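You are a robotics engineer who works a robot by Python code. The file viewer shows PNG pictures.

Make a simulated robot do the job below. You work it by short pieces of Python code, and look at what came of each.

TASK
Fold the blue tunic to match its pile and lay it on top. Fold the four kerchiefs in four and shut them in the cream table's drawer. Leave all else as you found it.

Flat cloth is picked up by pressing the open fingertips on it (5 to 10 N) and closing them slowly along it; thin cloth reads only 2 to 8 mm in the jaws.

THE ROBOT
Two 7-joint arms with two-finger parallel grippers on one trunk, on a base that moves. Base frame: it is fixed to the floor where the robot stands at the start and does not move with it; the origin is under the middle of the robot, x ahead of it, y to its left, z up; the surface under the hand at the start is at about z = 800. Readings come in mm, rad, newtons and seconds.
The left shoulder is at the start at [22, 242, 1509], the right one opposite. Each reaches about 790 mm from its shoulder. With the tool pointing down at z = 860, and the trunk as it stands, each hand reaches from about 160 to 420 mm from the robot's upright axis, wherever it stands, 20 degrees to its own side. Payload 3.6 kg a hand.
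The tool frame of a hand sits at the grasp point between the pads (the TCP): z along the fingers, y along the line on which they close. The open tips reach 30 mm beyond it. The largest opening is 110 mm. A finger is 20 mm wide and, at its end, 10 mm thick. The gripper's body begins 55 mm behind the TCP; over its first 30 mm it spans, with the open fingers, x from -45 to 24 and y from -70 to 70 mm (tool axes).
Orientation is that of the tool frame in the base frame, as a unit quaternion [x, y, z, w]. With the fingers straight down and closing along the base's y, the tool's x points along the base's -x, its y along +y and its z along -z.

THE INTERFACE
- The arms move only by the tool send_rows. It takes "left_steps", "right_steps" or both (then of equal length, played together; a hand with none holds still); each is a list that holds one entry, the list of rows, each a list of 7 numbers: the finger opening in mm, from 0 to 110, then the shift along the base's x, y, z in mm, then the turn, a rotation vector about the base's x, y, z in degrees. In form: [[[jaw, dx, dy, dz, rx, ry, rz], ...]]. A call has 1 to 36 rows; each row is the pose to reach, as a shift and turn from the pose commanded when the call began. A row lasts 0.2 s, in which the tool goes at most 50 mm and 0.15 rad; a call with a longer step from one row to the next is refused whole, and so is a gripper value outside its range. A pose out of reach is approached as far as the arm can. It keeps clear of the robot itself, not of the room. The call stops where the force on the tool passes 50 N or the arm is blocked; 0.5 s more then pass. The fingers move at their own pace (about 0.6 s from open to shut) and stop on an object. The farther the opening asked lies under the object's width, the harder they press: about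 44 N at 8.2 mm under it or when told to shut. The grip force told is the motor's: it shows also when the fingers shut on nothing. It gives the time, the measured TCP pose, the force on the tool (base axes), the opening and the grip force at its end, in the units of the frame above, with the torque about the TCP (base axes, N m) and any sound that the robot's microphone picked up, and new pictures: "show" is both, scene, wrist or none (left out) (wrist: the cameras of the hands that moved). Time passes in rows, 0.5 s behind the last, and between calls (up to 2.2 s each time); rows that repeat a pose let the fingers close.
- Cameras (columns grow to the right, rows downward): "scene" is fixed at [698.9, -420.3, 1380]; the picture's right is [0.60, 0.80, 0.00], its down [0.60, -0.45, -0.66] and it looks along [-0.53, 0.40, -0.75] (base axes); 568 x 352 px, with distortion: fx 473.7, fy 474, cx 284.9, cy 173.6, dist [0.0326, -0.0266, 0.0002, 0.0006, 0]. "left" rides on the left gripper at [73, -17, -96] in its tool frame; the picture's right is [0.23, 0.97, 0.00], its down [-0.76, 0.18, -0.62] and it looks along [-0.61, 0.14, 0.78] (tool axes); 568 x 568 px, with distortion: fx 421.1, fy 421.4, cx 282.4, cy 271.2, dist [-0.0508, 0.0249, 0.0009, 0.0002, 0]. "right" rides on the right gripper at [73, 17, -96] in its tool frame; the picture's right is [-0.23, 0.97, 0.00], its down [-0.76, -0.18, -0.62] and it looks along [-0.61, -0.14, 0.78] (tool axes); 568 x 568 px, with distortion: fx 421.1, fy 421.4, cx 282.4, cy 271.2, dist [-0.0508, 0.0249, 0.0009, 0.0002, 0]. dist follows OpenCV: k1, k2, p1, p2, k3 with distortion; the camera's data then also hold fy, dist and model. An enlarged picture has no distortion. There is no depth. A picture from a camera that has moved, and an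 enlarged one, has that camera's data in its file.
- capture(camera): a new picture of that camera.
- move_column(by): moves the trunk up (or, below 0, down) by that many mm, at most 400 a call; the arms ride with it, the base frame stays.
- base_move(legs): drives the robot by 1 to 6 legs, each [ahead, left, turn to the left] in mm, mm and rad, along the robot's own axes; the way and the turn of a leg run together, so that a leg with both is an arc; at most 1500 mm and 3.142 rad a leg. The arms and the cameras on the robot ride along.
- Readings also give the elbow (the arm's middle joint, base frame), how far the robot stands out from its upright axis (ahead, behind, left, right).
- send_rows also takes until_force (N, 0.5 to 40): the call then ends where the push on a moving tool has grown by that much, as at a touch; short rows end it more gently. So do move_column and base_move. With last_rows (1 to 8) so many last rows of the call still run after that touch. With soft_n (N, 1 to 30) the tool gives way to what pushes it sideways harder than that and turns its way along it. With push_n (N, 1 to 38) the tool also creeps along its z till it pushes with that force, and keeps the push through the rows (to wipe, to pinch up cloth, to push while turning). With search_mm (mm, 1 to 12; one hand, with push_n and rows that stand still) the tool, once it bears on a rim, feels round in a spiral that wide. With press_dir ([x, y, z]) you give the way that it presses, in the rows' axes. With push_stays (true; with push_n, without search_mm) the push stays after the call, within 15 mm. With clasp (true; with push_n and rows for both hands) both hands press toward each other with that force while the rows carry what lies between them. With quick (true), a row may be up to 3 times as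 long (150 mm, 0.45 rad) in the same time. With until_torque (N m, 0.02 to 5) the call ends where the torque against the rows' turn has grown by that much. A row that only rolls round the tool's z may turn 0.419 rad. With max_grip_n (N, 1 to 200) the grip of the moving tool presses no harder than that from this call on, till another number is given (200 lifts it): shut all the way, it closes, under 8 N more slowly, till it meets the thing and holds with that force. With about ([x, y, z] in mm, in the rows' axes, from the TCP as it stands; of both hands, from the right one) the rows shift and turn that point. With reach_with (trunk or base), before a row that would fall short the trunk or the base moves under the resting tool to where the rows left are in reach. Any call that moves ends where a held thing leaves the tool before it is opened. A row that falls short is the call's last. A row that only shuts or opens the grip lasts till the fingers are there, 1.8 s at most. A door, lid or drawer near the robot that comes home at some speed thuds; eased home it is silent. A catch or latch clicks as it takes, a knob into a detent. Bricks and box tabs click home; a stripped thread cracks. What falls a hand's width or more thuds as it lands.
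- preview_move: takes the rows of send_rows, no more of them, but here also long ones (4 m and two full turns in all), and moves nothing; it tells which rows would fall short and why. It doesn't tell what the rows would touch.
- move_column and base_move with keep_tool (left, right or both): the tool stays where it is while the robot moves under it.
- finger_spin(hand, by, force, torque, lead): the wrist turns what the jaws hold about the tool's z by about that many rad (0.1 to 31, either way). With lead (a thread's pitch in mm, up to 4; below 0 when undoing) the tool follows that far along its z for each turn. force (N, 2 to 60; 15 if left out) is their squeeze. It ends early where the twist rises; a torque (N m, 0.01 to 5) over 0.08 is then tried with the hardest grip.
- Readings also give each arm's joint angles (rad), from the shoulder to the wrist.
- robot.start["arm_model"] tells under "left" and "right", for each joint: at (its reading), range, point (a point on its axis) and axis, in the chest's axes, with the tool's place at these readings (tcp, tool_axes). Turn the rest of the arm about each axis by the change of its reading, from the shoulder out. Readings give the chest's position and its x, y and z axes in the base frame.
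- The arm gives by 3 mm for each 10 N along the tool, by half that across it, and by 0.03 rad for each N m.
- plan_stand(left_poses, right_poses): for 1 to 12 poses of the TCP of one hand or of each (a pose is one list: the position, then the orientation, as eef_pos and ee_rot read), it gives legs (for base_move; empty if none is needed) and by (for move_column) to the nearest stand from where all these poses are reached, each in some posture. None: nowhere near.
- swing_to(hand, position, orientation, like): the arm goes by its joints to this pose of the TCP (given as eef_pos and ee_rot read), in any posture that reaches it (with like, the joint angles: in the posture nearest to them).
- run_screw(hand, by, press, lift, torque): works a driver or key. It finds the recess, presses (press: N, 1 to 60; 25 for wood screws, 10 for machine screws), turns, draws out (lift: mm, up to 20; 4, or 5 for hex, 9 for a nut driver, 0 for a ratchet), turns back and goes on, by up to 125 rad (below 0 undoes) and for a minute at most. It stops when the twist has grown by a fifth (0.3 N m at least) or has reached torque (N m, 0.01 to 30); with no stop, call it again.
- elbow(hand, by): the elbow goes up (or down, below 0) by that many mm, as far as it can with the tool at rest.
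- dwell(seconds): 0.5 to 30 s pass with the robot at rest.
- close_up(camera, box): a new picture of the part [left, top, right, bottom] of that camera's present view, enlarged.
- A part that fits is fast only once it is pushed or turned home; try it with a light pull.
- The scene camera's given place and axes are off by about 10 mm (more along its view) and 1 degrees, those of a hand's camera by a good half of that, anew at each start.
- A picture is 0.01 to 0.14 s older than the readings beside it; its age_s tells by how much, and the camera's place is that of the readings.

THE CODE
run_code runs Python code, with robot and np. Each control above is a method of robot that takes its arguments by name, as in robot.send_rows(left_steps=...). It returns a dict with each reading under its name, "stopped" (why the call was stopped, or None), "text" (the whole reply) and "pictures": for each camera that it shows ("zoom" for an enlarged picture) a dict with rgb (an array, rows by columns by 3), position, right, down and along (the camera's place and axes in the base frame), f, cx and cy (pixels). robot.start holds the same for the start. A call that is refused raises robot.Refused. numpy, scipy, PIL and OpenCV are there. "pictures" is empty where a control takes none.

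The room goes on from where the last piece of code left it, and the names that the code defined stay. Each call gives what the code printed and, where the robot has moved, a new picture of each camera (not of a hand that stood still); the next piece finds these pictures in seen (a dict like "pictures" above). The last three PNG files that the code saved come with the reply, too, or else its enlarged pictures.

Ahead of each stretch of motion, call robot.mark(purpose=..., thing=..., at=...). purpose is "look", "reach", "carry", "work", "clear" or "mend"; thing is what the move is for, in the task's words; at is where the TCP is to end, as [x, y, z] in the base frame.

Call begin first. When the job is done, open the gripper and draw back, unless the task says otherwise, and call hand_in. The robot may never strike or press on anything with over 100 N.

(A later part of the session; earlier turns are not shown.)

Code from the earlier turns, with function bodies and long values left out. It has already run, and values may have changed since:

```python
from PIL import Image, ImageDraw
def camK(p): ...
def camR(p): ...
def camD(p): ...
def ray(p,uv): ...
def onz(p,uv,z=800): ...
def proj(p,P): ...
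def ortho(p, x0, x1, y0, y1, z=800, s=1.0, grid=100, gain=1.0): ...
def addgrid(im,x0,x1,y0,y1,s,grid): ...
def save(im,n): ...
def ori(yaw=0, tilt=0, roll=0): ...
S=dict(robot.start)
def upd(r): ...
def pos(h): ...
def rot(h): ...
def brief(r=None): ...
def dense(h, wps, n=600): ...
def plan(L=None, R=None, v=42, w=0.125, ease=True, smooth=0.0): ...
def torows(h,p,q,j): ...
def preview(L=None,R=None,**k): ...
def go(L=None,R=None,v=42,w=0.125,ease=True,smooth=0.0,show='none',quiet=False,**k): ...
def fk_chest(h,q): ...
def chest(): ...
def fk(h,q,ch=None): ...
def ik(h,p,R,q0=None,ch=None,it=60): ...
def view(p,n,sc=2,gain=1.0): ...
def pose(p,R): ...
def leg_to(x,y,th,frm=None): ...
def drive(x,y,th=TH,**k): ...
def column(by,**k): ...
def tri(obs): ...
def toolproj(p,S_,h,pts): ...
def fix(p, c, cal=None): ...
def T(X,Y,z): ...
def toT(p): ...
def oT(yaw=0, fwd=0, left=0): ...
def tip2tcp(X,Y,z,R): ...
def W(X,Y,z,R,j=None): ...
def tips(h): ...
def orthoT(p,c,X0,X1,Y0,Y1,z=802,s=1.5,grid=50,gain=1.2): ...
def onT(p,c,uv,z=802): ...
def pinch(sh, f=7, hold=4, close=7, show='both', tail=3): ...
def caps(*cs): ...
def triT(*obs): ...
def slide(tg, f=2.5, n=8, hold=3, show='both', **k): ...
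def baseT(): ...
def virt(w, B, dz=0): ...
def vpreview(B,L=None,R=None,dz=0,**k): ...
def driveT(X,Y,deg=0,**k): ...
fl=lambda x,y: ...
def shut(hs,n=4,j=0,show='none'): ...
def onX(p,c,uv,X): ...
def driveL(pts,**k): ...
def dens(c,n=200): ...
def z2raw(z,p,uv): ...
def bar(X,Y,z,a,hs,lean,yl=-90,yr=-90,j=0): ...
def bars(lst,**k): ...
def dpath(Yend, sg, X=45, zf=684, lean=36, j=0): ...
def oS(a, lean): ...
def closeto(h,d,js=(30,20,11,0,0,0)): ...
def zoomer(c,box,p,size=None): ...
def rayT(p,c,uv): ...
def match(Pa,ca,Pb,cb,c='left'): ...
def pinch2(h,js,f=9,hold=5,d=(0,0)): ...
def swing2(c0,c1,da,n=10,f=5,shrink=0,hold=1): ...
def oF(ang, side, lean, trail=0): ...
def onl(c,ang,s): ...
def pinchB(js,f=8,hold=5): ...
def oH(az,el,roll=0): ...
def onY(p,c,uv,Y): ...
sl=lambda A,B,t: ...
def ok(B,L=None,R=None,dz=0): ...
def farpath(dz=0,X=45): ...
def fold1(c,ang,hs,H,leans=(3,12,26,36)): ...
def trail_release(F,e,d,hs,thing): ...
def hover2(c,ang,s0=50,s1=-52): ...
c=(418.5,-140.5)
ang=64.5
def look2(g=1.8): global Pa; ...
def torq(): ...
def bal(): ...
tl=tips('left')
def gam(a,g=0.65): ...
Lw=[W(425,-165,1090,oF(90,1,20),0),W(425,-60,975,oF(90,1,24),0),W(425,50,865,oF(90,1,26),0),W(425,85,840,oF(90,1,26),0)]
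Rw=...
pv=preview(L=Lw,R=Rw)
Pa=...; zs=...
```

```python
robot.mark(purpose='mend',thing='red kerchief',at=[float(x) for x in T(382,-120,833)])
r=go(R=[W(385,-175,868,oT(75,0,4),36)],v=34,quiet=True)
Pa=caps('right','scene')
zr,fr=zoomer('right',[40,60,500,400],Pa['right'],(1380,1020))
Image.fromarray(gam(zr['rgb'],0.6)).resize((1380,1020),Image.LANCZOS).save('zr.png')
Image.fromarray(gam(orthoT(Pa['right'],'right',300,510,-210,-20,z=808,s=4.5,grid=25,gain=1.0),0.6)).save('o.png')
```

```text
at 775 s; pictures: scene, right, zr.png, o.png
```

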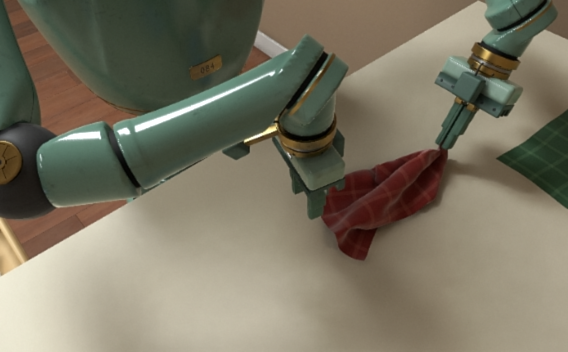

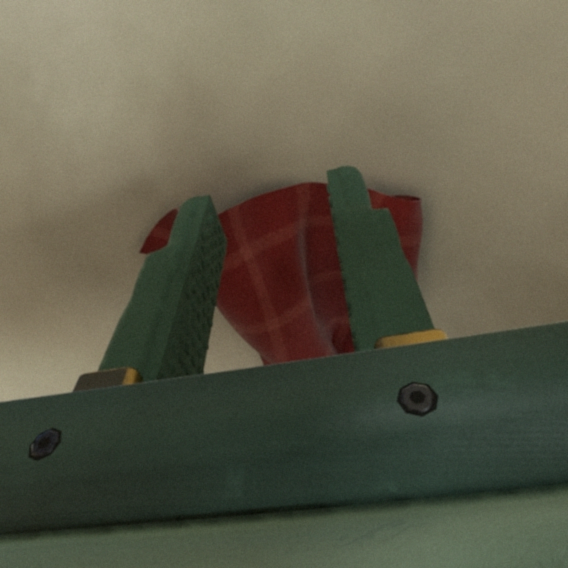

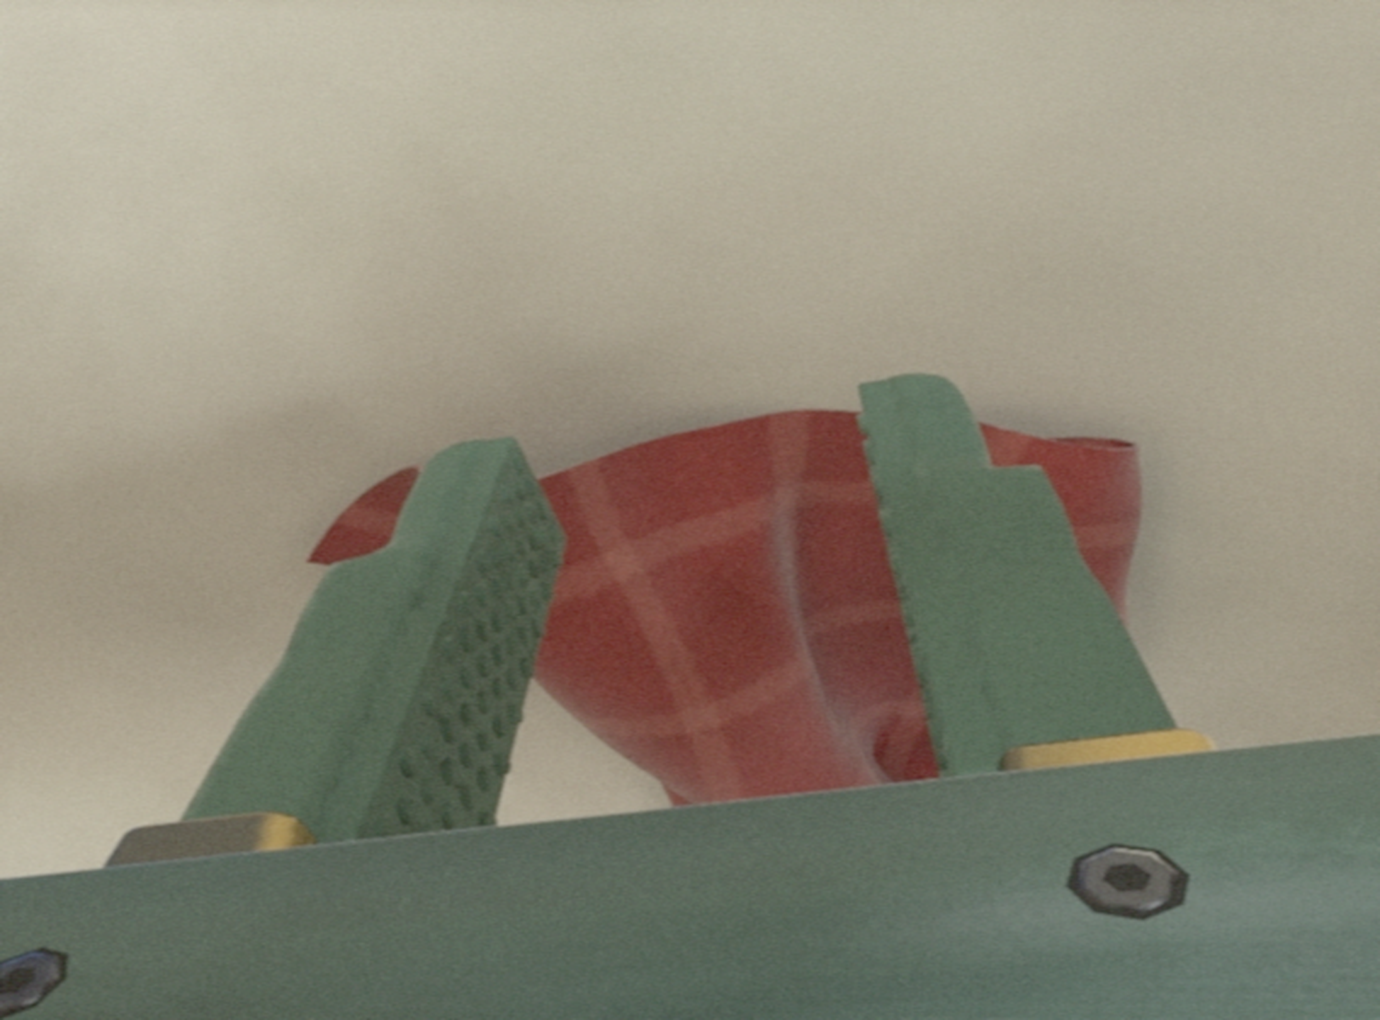

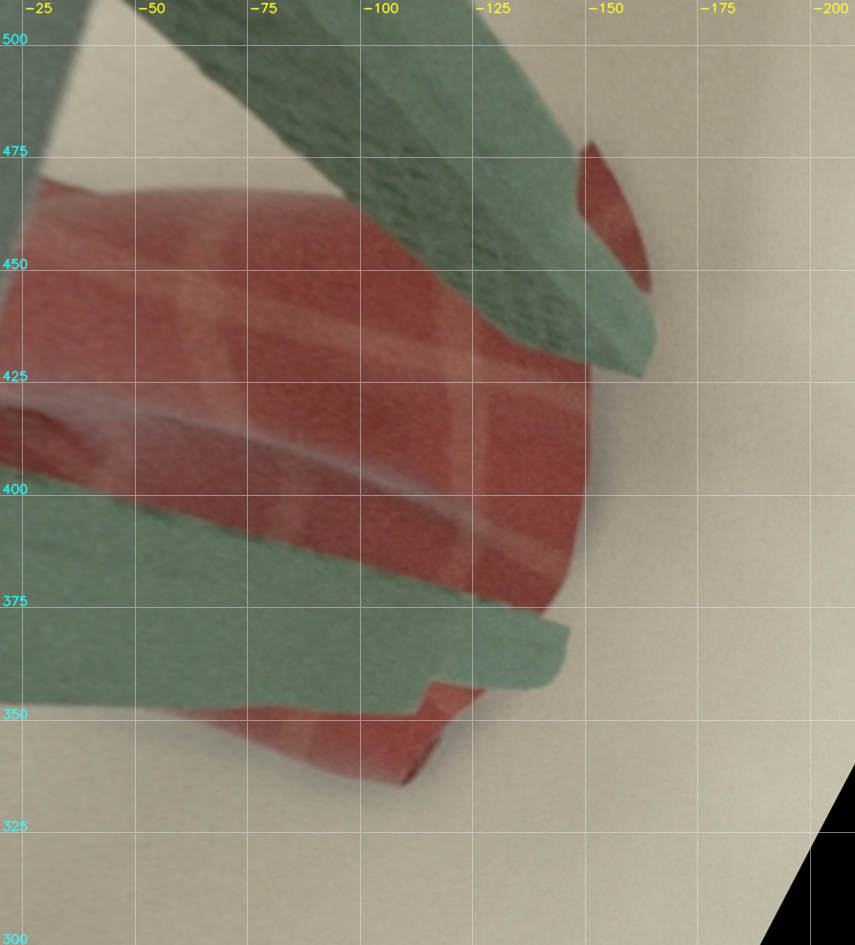

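```python
Rg=oF(70,-1,3)
r=go(R=[W(388,-136,835,Rg,32),W(389,-132,809,Rg,32)],v=26,quiet=True,smooth=0.5)
r=pinch2('right',[32],f=4,hold=3)
Pa=caps('right','scene')
zr,fr=zoomer('right',[120,60,420,330],Pa['right'],(1200,1080))
Image.fromarray(gam(zr['rgb'],0.55)).resize((1200,1080),Image.LANCZOS).save('zr.png')
```

```text
32.2 0.1 [-0.6, -0.5, 0.2] [0.06, -0.09, 0.01] [ 389.4 -132.6  804.3]
at 778 s; pictures: scene, right, zr.png
```

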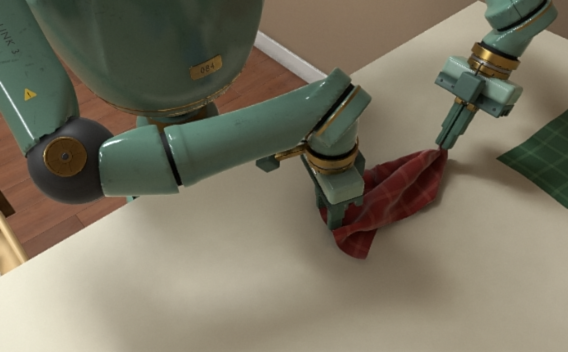

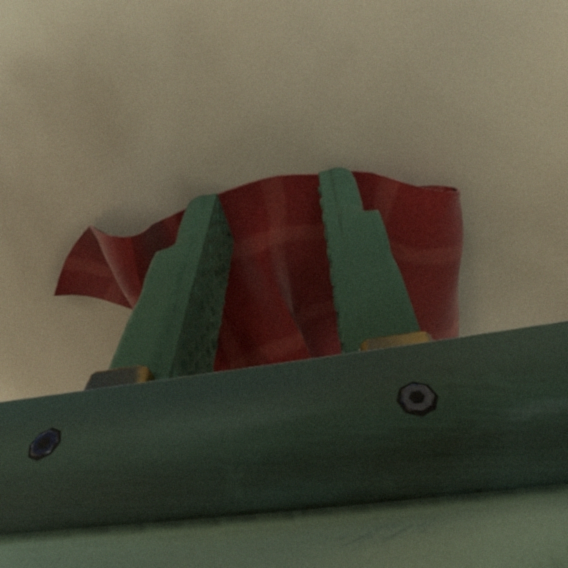

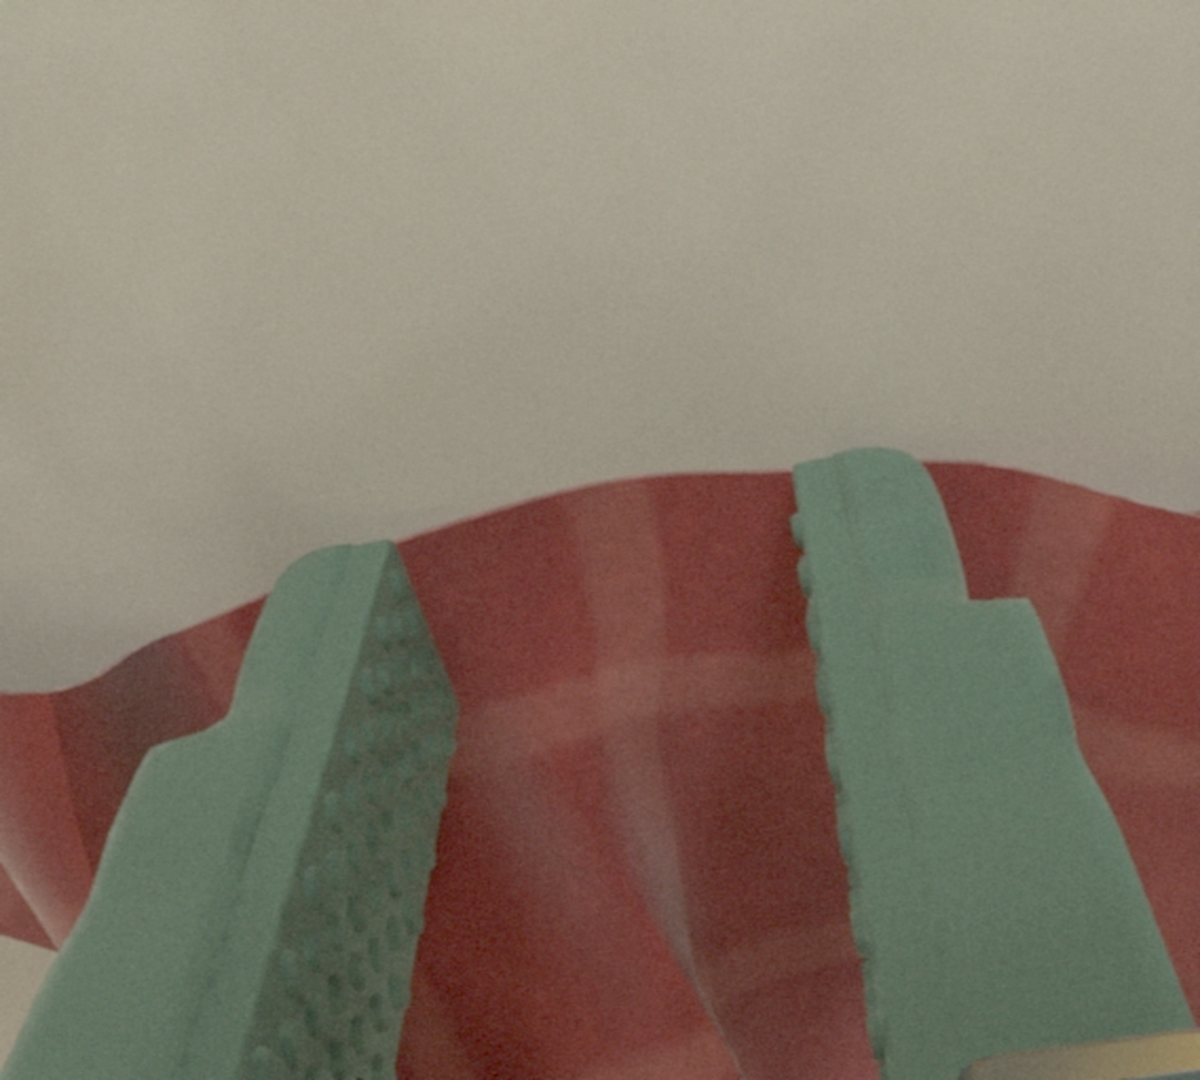

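```python
r=pinch2('right',[26,20,13,6,0,0,0],f=5,hold=2)
p=caps('right')['right'];Image.fromarray(gam(p['rgb'],0.55)).resize((852,852),Image.LANCZOS).save('r0.png')
tl,tr=tips('left'),tips('right');print(tl,tr,np.linalg.norm(tl-tr))
if S['right_opening']>1.2:
    Lw,Rw=bars([(410,-25,900,-6,114,0),(415,-50,965,5,118,0)],yr=90)
    Lw[0]=W(422,88,900,oF(85,1,14),0)
    pv=preview(L=Lw,R=Rw)
    r=go(L=Lw,R=Rw,v=26,w=0.09,smooth=0.6)
    Pa=caps()
    zs,fs=zoomer('scene',[240,20,500,280],Pa['scene'],(900,900))
    Image.fromarray(gam(zs['rgb'])).resize((900,900),Image.LANCZOS).save('zs.png')
    Image.fromarray(gam(np.hstack([Pa['left']['rgb'],Pa['right']['rgb']]))).save('ab.png')
```

```text
1.7 44.0 [-0.2, 0.5, 6.7] [0.04, 0.01, 0.01] [ 389.2 -131.9  803.2]
[424.   85.7 840.2] [ 389.2 -131.9  803.2] 223.44977064208413
6 rows: every row is in reach
t 782.1 stopped: None
  left [400.7, 91.4, 994.9] zxy [-81.2   0.4   0. ] open 2.3 F [0.5, -0.7, 0.0] q [1.452, 0.845, -1.353, 1.962, 2.112, -2.042, 0.304]
  right [434.6, -142.1, 993.0] zxy [98.3  0.   0. ] open 1.7 F [-0.3, 0.6, 0.3] q [1.377, 0.22, -1.253, 1.595, 2.086, -2.281, 0.456]
  base [-36.6, -146.9, 0.052] chest [11.1, -145.5, 1214.2] col [-328.0, 435.0]
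  | left joints allow a turn about the tool's z of: [3.665, -3.142]
  | right joints allow a turn about the tool's z of: [3.491, -3.665]
at 782 s; pictures: scene, right, left, r0.png, zs.png, ab.png
```

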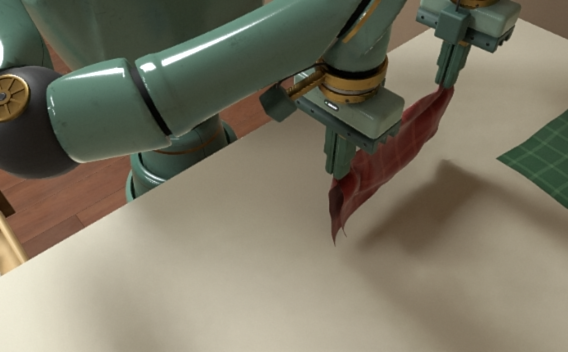

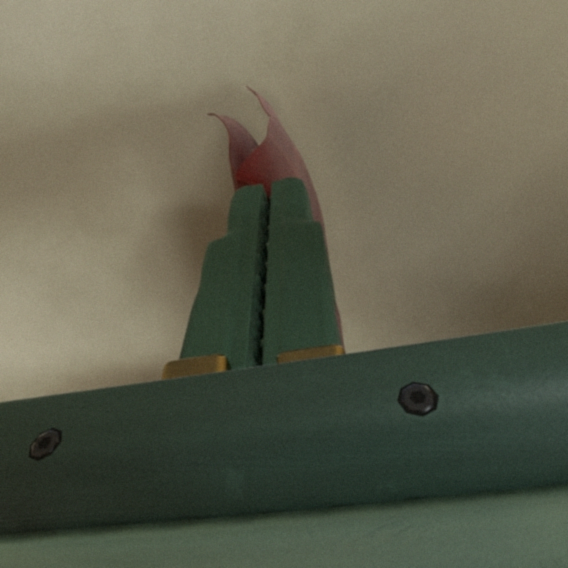

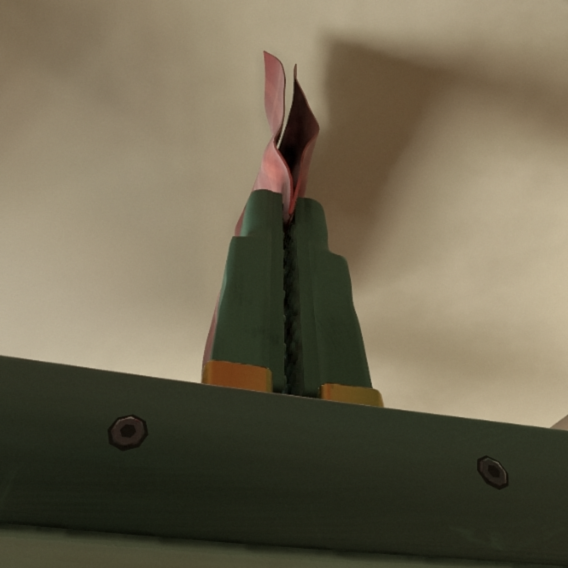

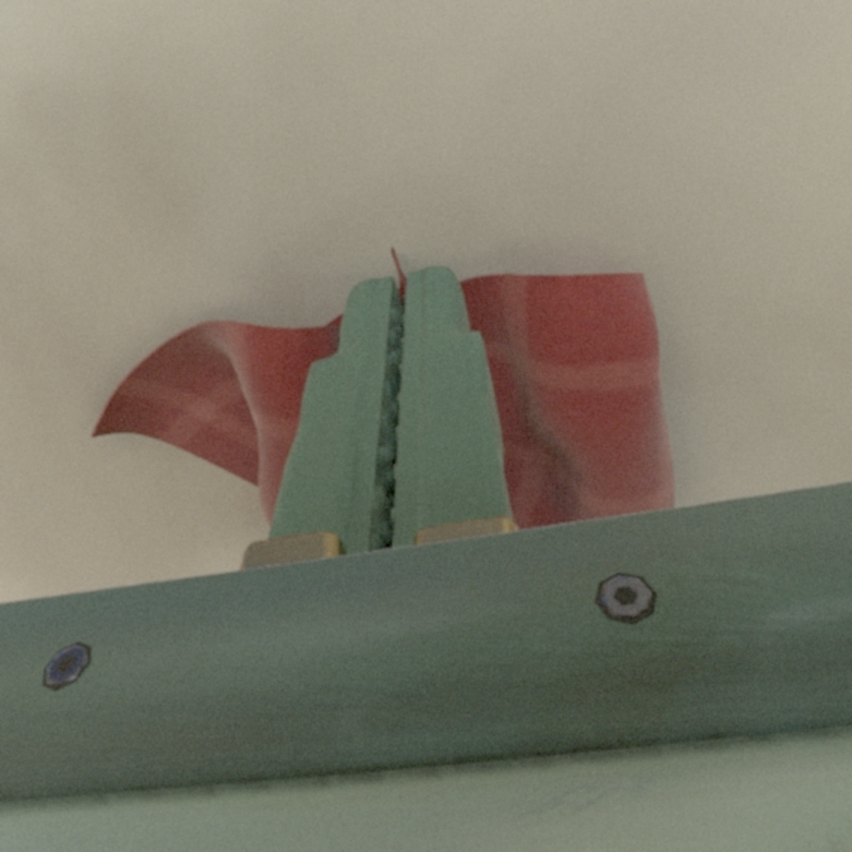

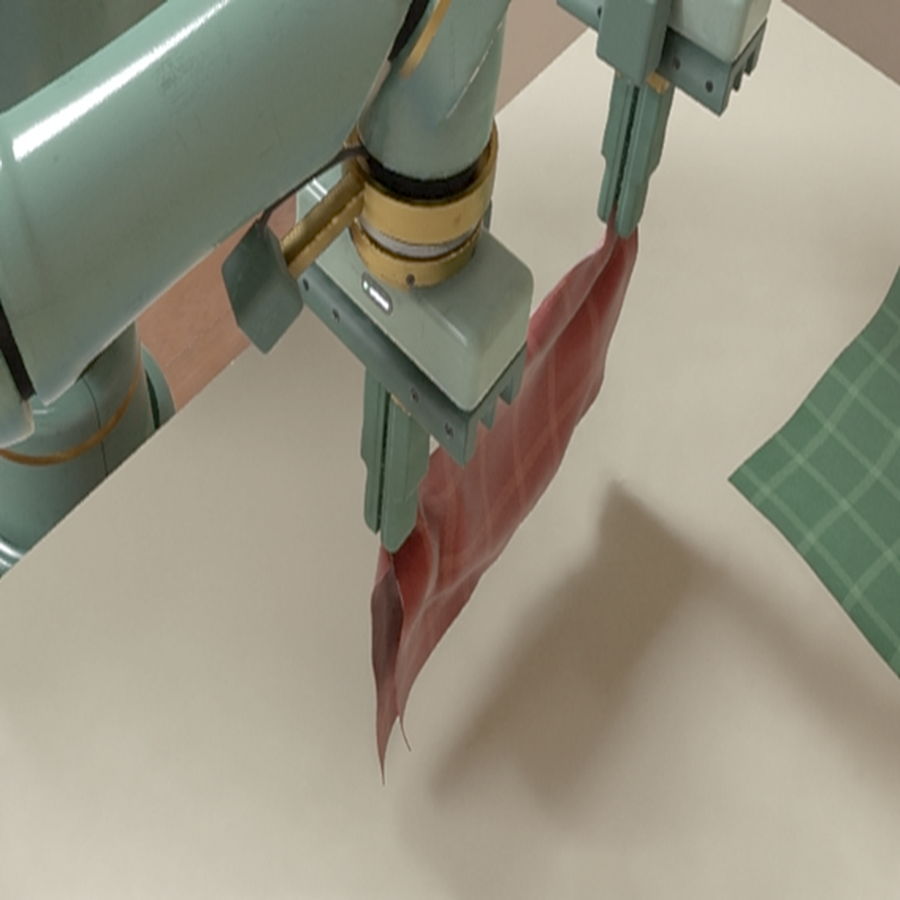

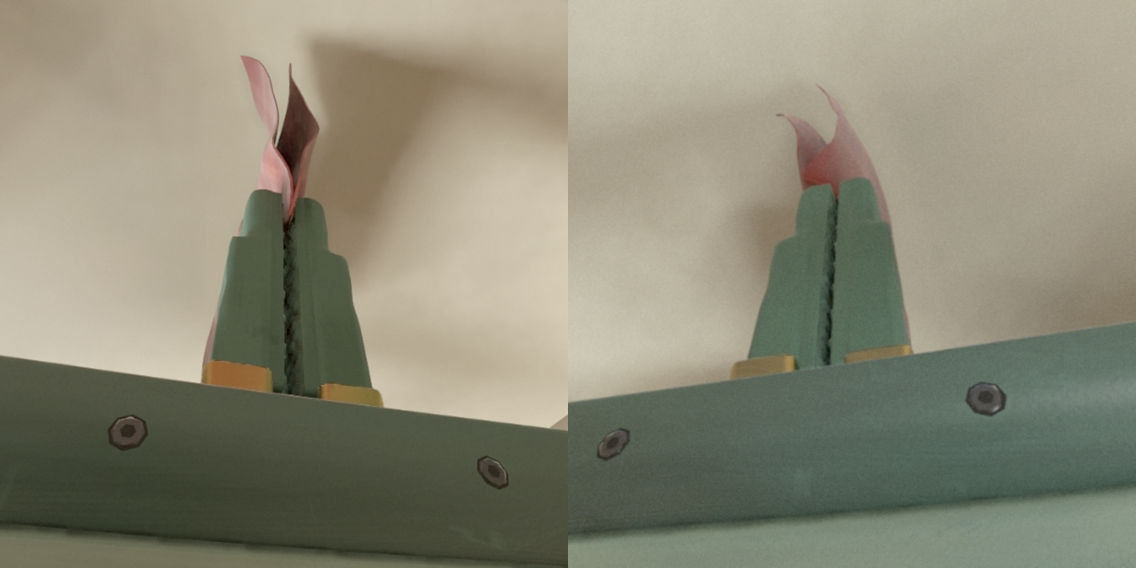

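```python
hs=123.5;c=(415,-150);ang=58
st,F,e,d=fold1(c,ang,hs,141)
Lw,Rw=bars([(432,-65,958,28,hs-1,0),st],yr=90);L2,R2=bars(F,yr=90)
pv=preview(L=Lw+L2,R=Rw+R2)
robot.mark(purpose='work',thing='red kerchief',at=[float(x) for x in R2[-1][0]])
if 'every row' in pv['text']:
    r=go(L=Lw,R=Rw,v=30,w=0.09,smooth=0.7)
    Pa=caps()
    zs,fs=zoomer('scene',[280,60,540,320],Pa['scene'],(900,900))
    Image.fromarray(gam(zs['rgb'])).resize((900,900),Image.LANCZOS).save('zs.png')
```

```text
15 rows: every row is in reach
t 787.3 stopped: None
  left [352.2, 0.2, 974.7] zxy [-28.5  -0.   -0.4] open 2.3 F [3.7, -1.8, 0.1] q [1.546, 0.656, -1.562, 2.096, 2.026, -1.888, 1.494]
  right [567.9, -115.6, 974.3] zxy [151.9   0.1  -0.1] open 1.7 F [-3.6, 1.7, 0.5] q [1.431, -0.199, -0.946, 0.574, 1.571, -2.086, -1.239]
  base [-36.6, -146.9, 0.052] chest [10.9, -145.4, 1214.5] col [-328.0, 435.0]
  | left joints allow a turn about the tool's z of: [4.887, -2.094]
  | right joints allow a turn about the tool's z of: [4.189, -1.745]
at 787 s; pictures: scene, right, left, zs.png
```

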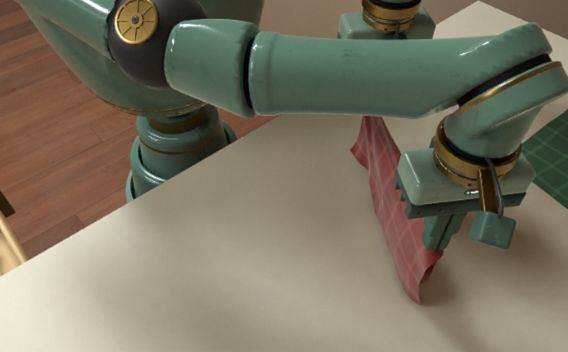

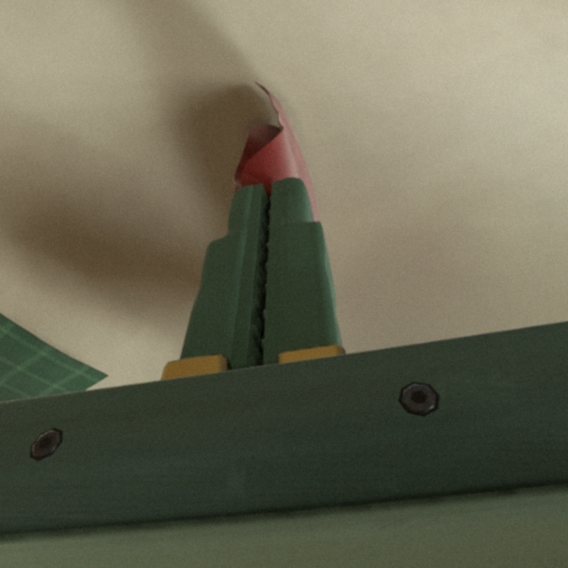

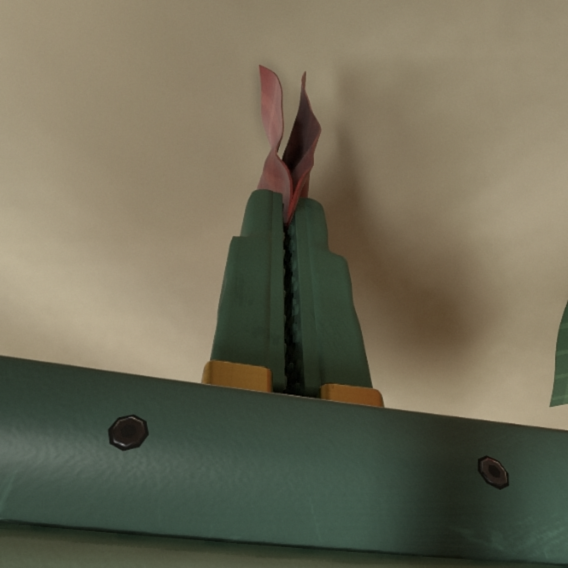

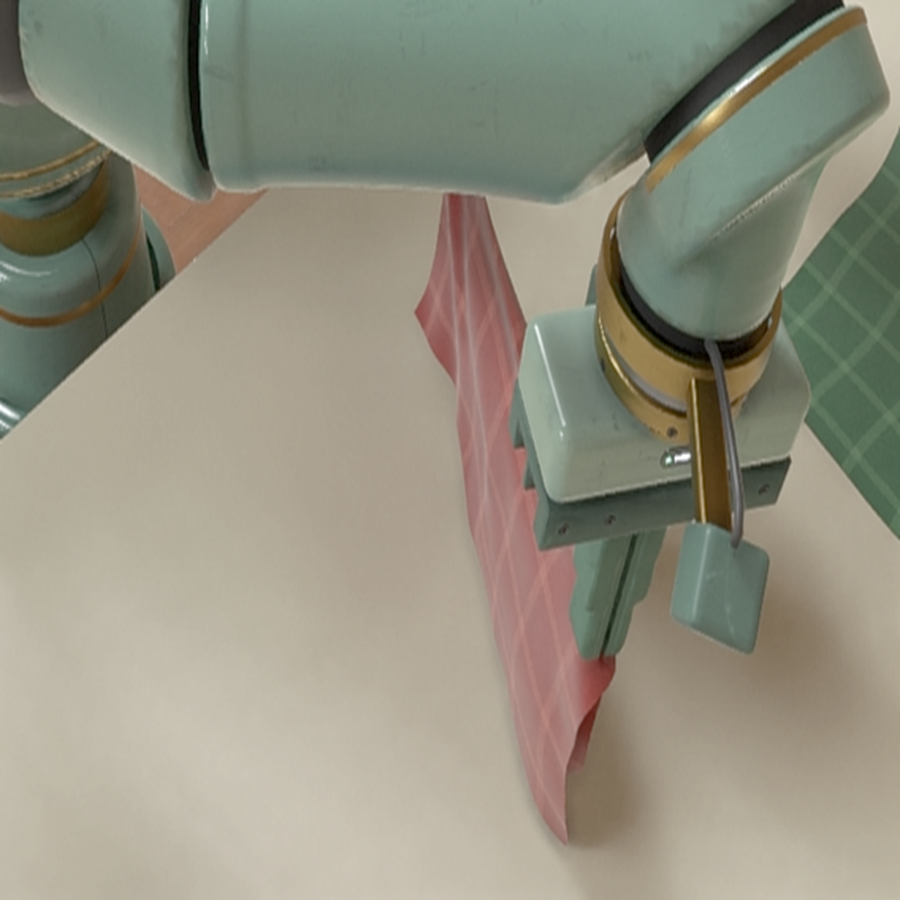

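```python
zr,fr=zoomer('right',[190,50,350,210],Pa['right'],(900,900))
Image.fromarray(gam(zr['rgb'],0.55)).resize((900,900),Image.LANCZOS).save('zr.png')
zs,fs=zoomer('scene',[385,230,465,310],Pa['scene'],(900,900))
Image.fromarray(gam(zs['rgb'],0.55)).resize((900,900),Image.LANCZOS).save('zs.png')
```

```text
at 789 s; pictures: zr.png, zs.png
```

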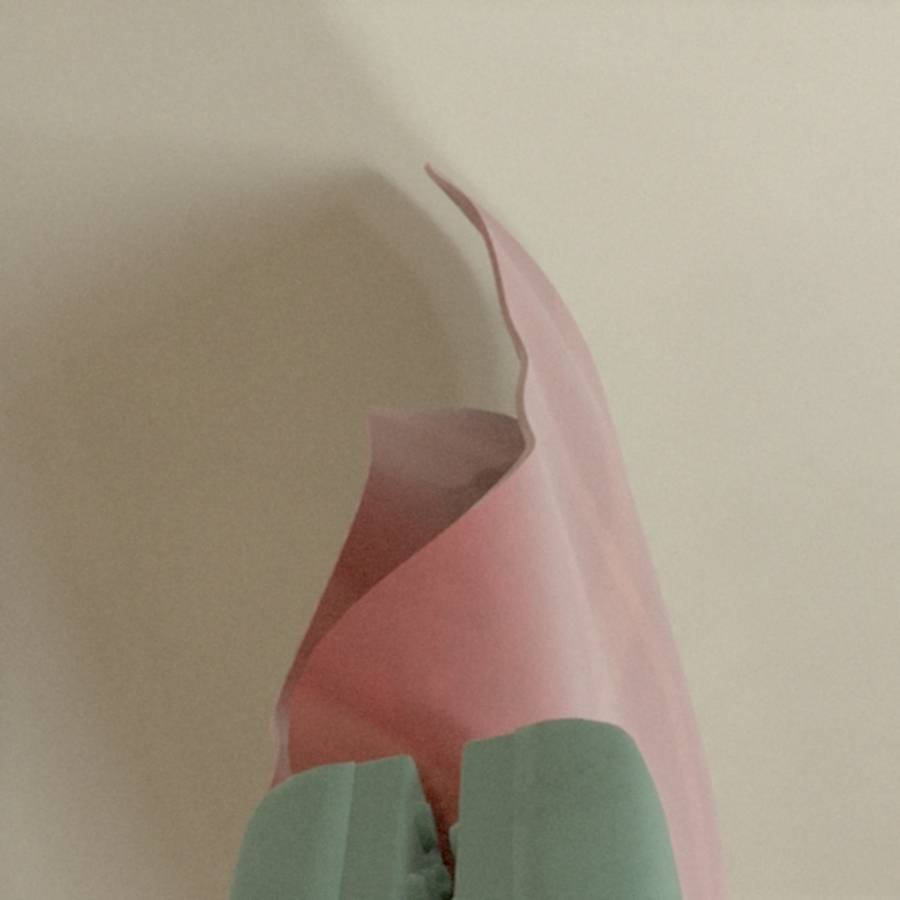

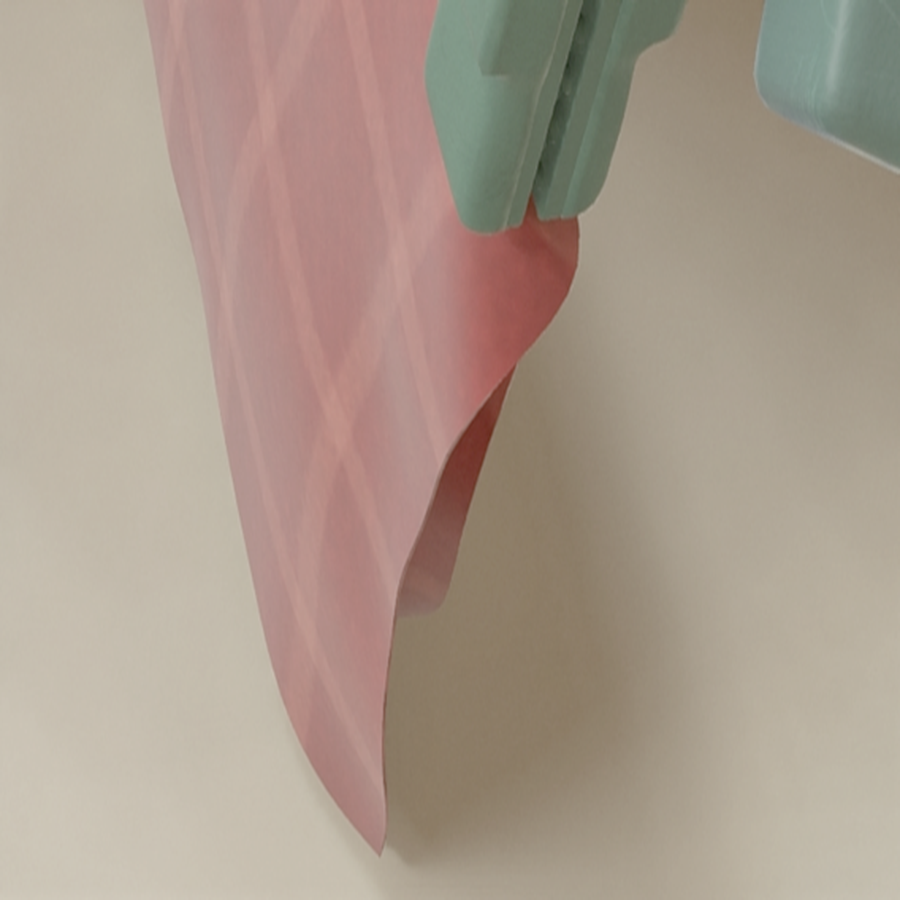

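```python
print(triT((Pa['right'],'right',fr(427,165)),(Pa['scene'],'scene',fs(380,856))),triT((Pa['right'],'right',fr(370,408)),(Pa['scene'],'scene',fs(443,603))),tips('right'))
```

```text
(array([ 571.1, -152.2,  810.1]), [0.6, 0.3]) (array([ 566.2, -140.6,  849.4]), [0.1, 0.1]) [ 560.  -149.1  944.3]
at 789 s; pictures: none, as the robot has not moved
```

```python
hs=120;st,F,e,d=fold1(c,ang,hs,141)
Lw,Rw=bars([(st[0],st[1],950,58,hs,0)],yr=90)
r=go(L=Lw,R=Rw,quiet=True);print(S['left_wrist_force'],S['right_wrist_force'])
Pa=caps()
zr,fr=zoomer('right',[190,50,350,210],Pa['right'],(800,800))
zl,flz=zoomer('left',[200,40,380,220],Pa['left'],(800,800))
Image.fromarray(np.hstack([np.array(Image.fromarray(gam(z['rgb'],0.55)).resize((800,800),Image.LANCZOS)) for z in(zl,zr)])).save('ab.png')
zs,fs=zoomer('scene',[340,180,470,310],Pa['scene'],(900,900))
Image.fromarray(gam(zs['rgb'],0.55)).resize((900,900),Image.LANCZOS).save('zs.png')
```

```text
[1.5, -1.0, -0.4] [-2.0, 0.8, 0.1]
at 790 s; pictures: scene, right, left, ab.png, zs.png
```

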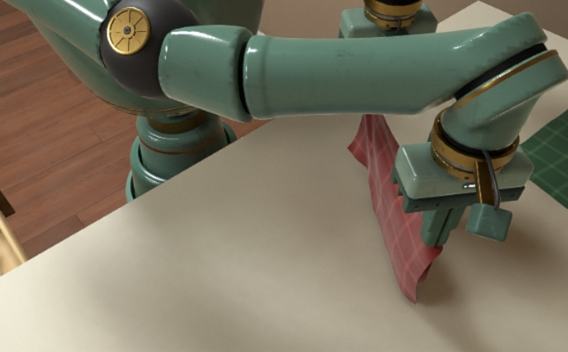

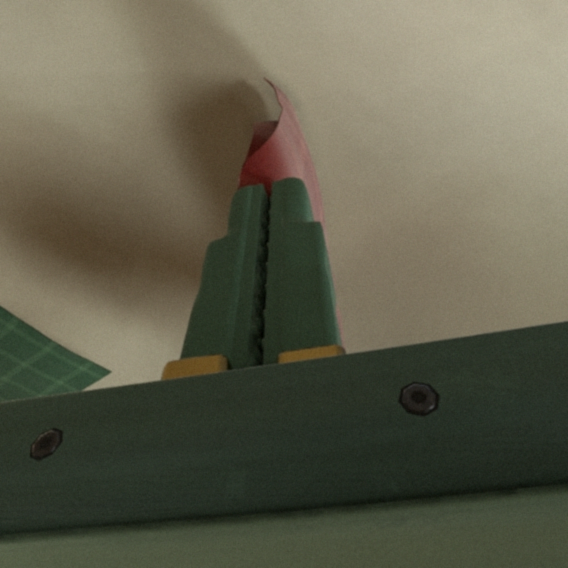

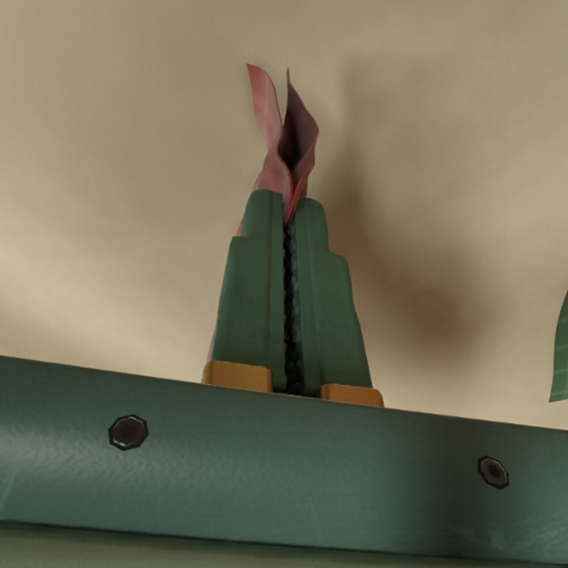

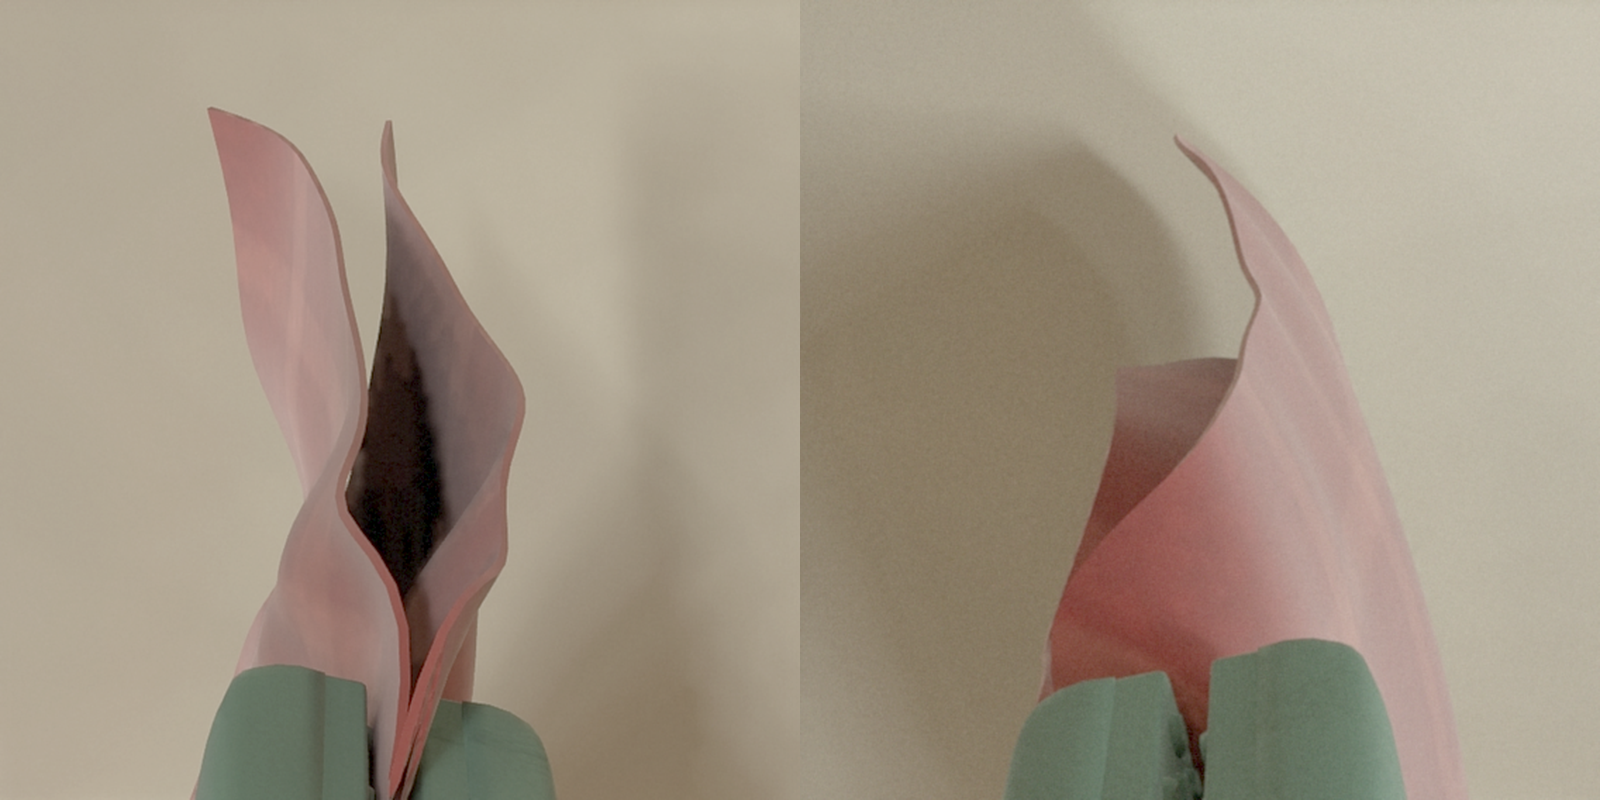

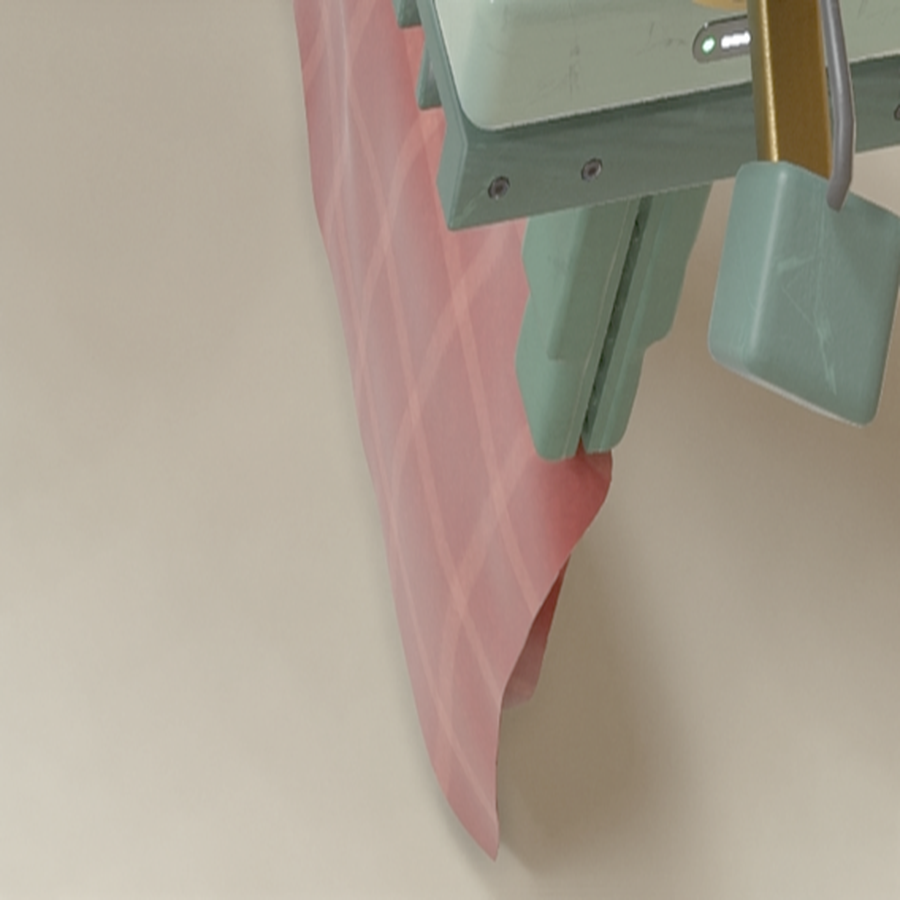

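```python
hs=119.5;st,F,e,d=fold1(c,ang,hs,144)
r=trail_release(F,e,d,hs,'red kerchief')
S_=caps('scene')['scene']
zs,fs=zoomer('scene',[250,140,450,340],S_,(1000,1000))
Image.fromarray(gam(zs['rgb'],0.6)).resize((1000,1000),Image.LANCZOS).save('zs.png')
Image.fromarray(gam(orthoT(S_,'scene',240,600,-320,20,z=804,s=2.8,grid=50,gain=1.0),0.6)).save('o.png')
```

```text
t 794.0 stopped: None
  left [267.9, -161.0, 850.4] zxy [-28.9  35.9   0.1] open 12.2 F [0.7, -0.1, 0.0] q [1.429, -0.314, -2.077, 1.616, 2.049, -2.26, 2.316]
  right [476.9, -275.5, 849.8] zxy [151.  -36.   -0.3] open 11.6 F [-0.7, 0.0, 0.6] q [0.579, 0.614, -0.672, 1.73, 1.372, -1.332, -1.606]
  base [-36.5, -146.9, 0.052] chest [10.6, -145.6, 1215.2] col [-328.0, 435.0]
  | left joints allow a turn about the tool's z of: [5.585, -0.698]
  | right joints allow a turn about the tool's z of: [4.712, -1.396]
at 794 s; pictures: scene, right, left, zs.png, o.png
```

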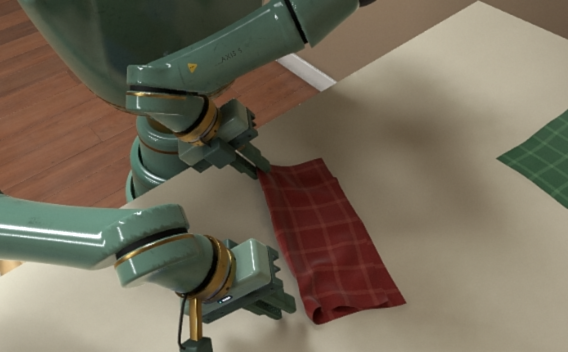

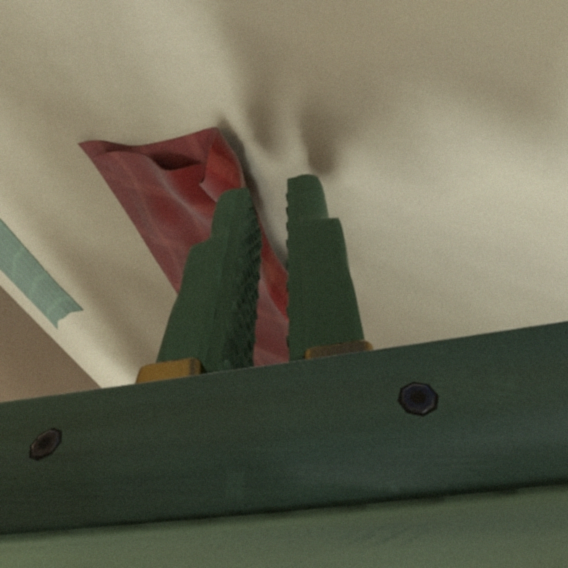

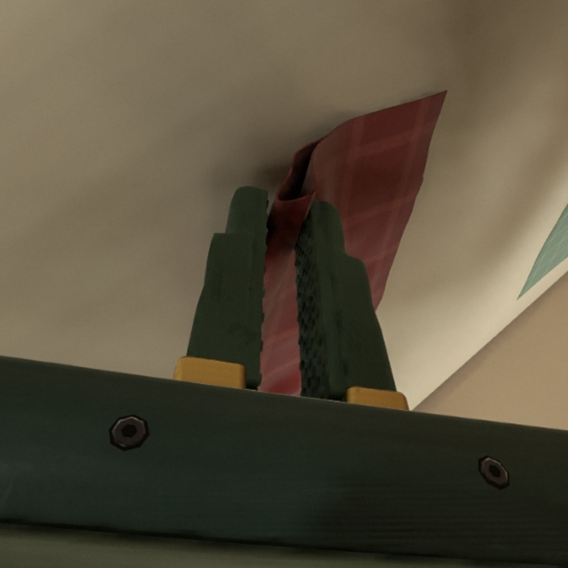

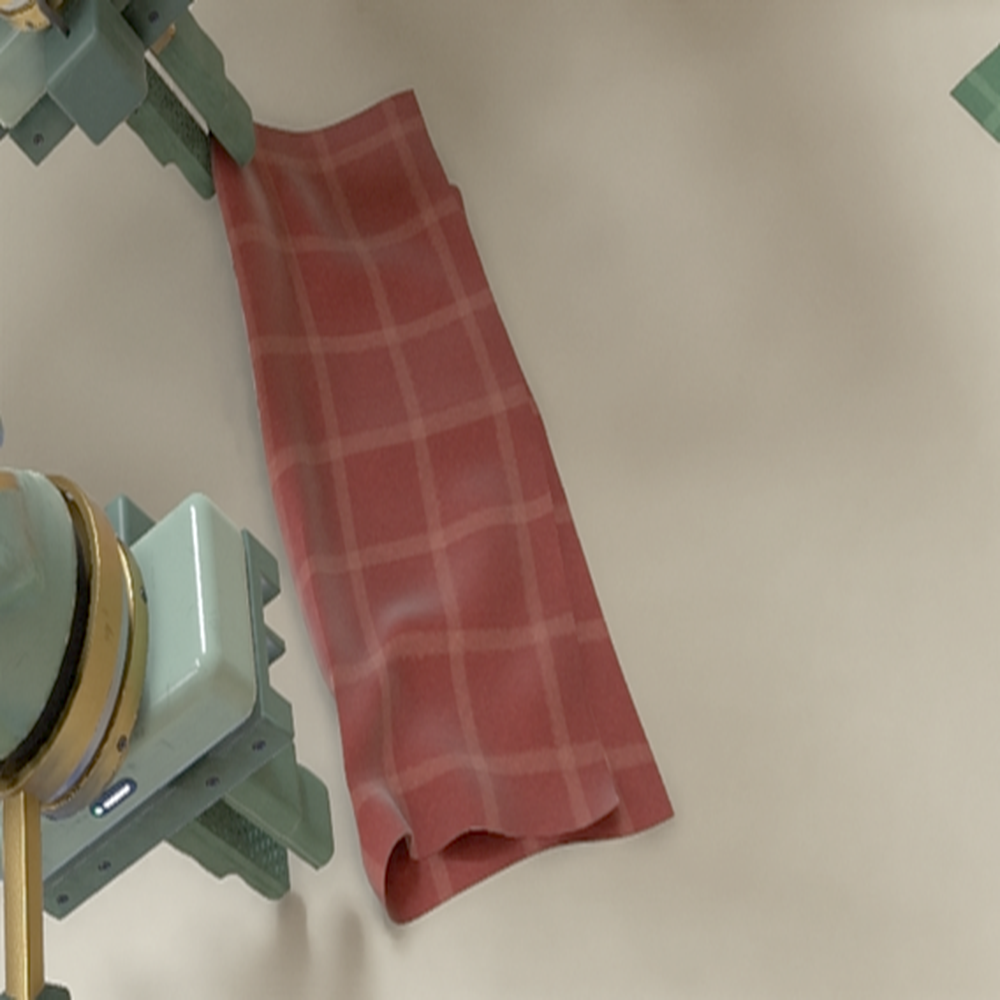

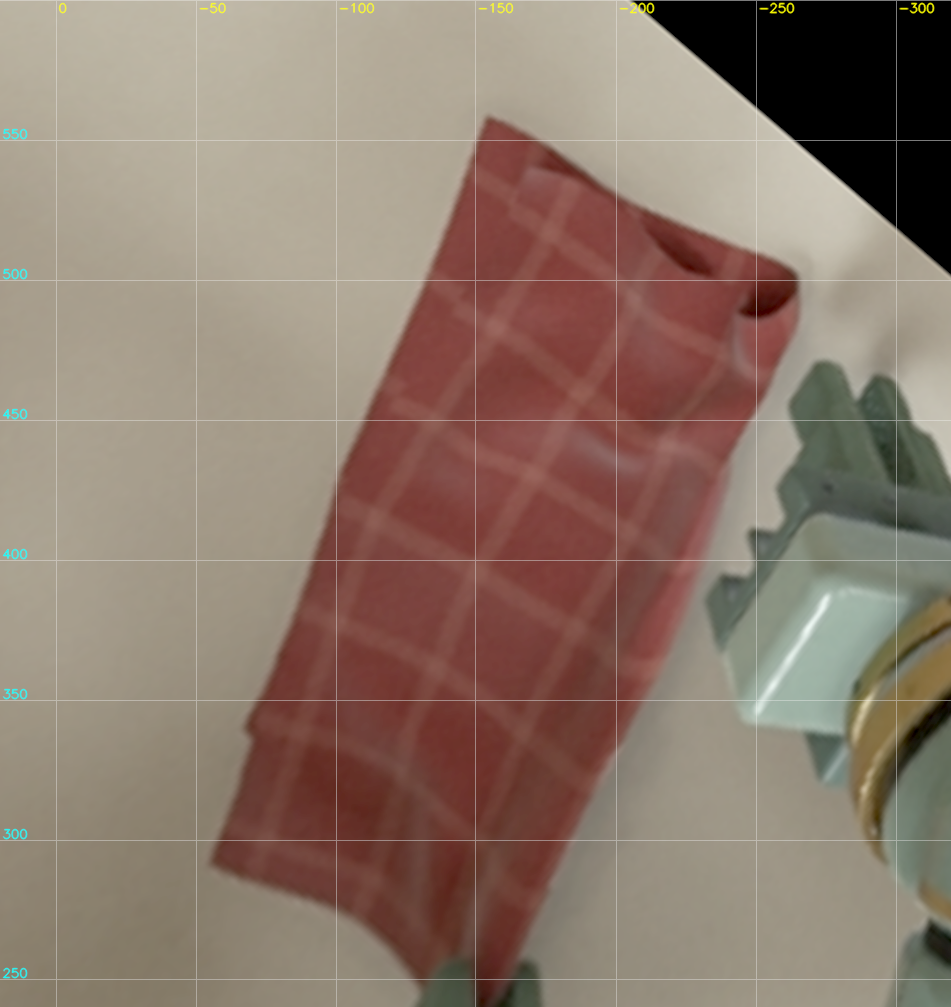

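```python
Lw,Rw=bars([(*(e-35*d),826,58,hs,36),(*(e-36*d),845,58,hs,30),(*(e-10*d),885,58,hs,15)],yr=90,j=40)
r=go(L=Lw,R=Rw,v=18,quiet=True)
Pa=caps()
zs,fs=zoomer('scene',[250,140,450,340],Pa['scene'],(1000,1000))
Image.fromarray(gam(zs['rgb'],0.6)).resize((1000,1000),Image.LANCZOS).save('zs.png')
Image.fromarray(gam(np.hstack([Pa['left']['rgb'],Pa['right']['rgb']]),0.55)).resize((1704,852),Image.LANCZOS).save('ab.png')
```

```text
at 796 s; pictures: scene, right, left, zs.png, ab.png
```

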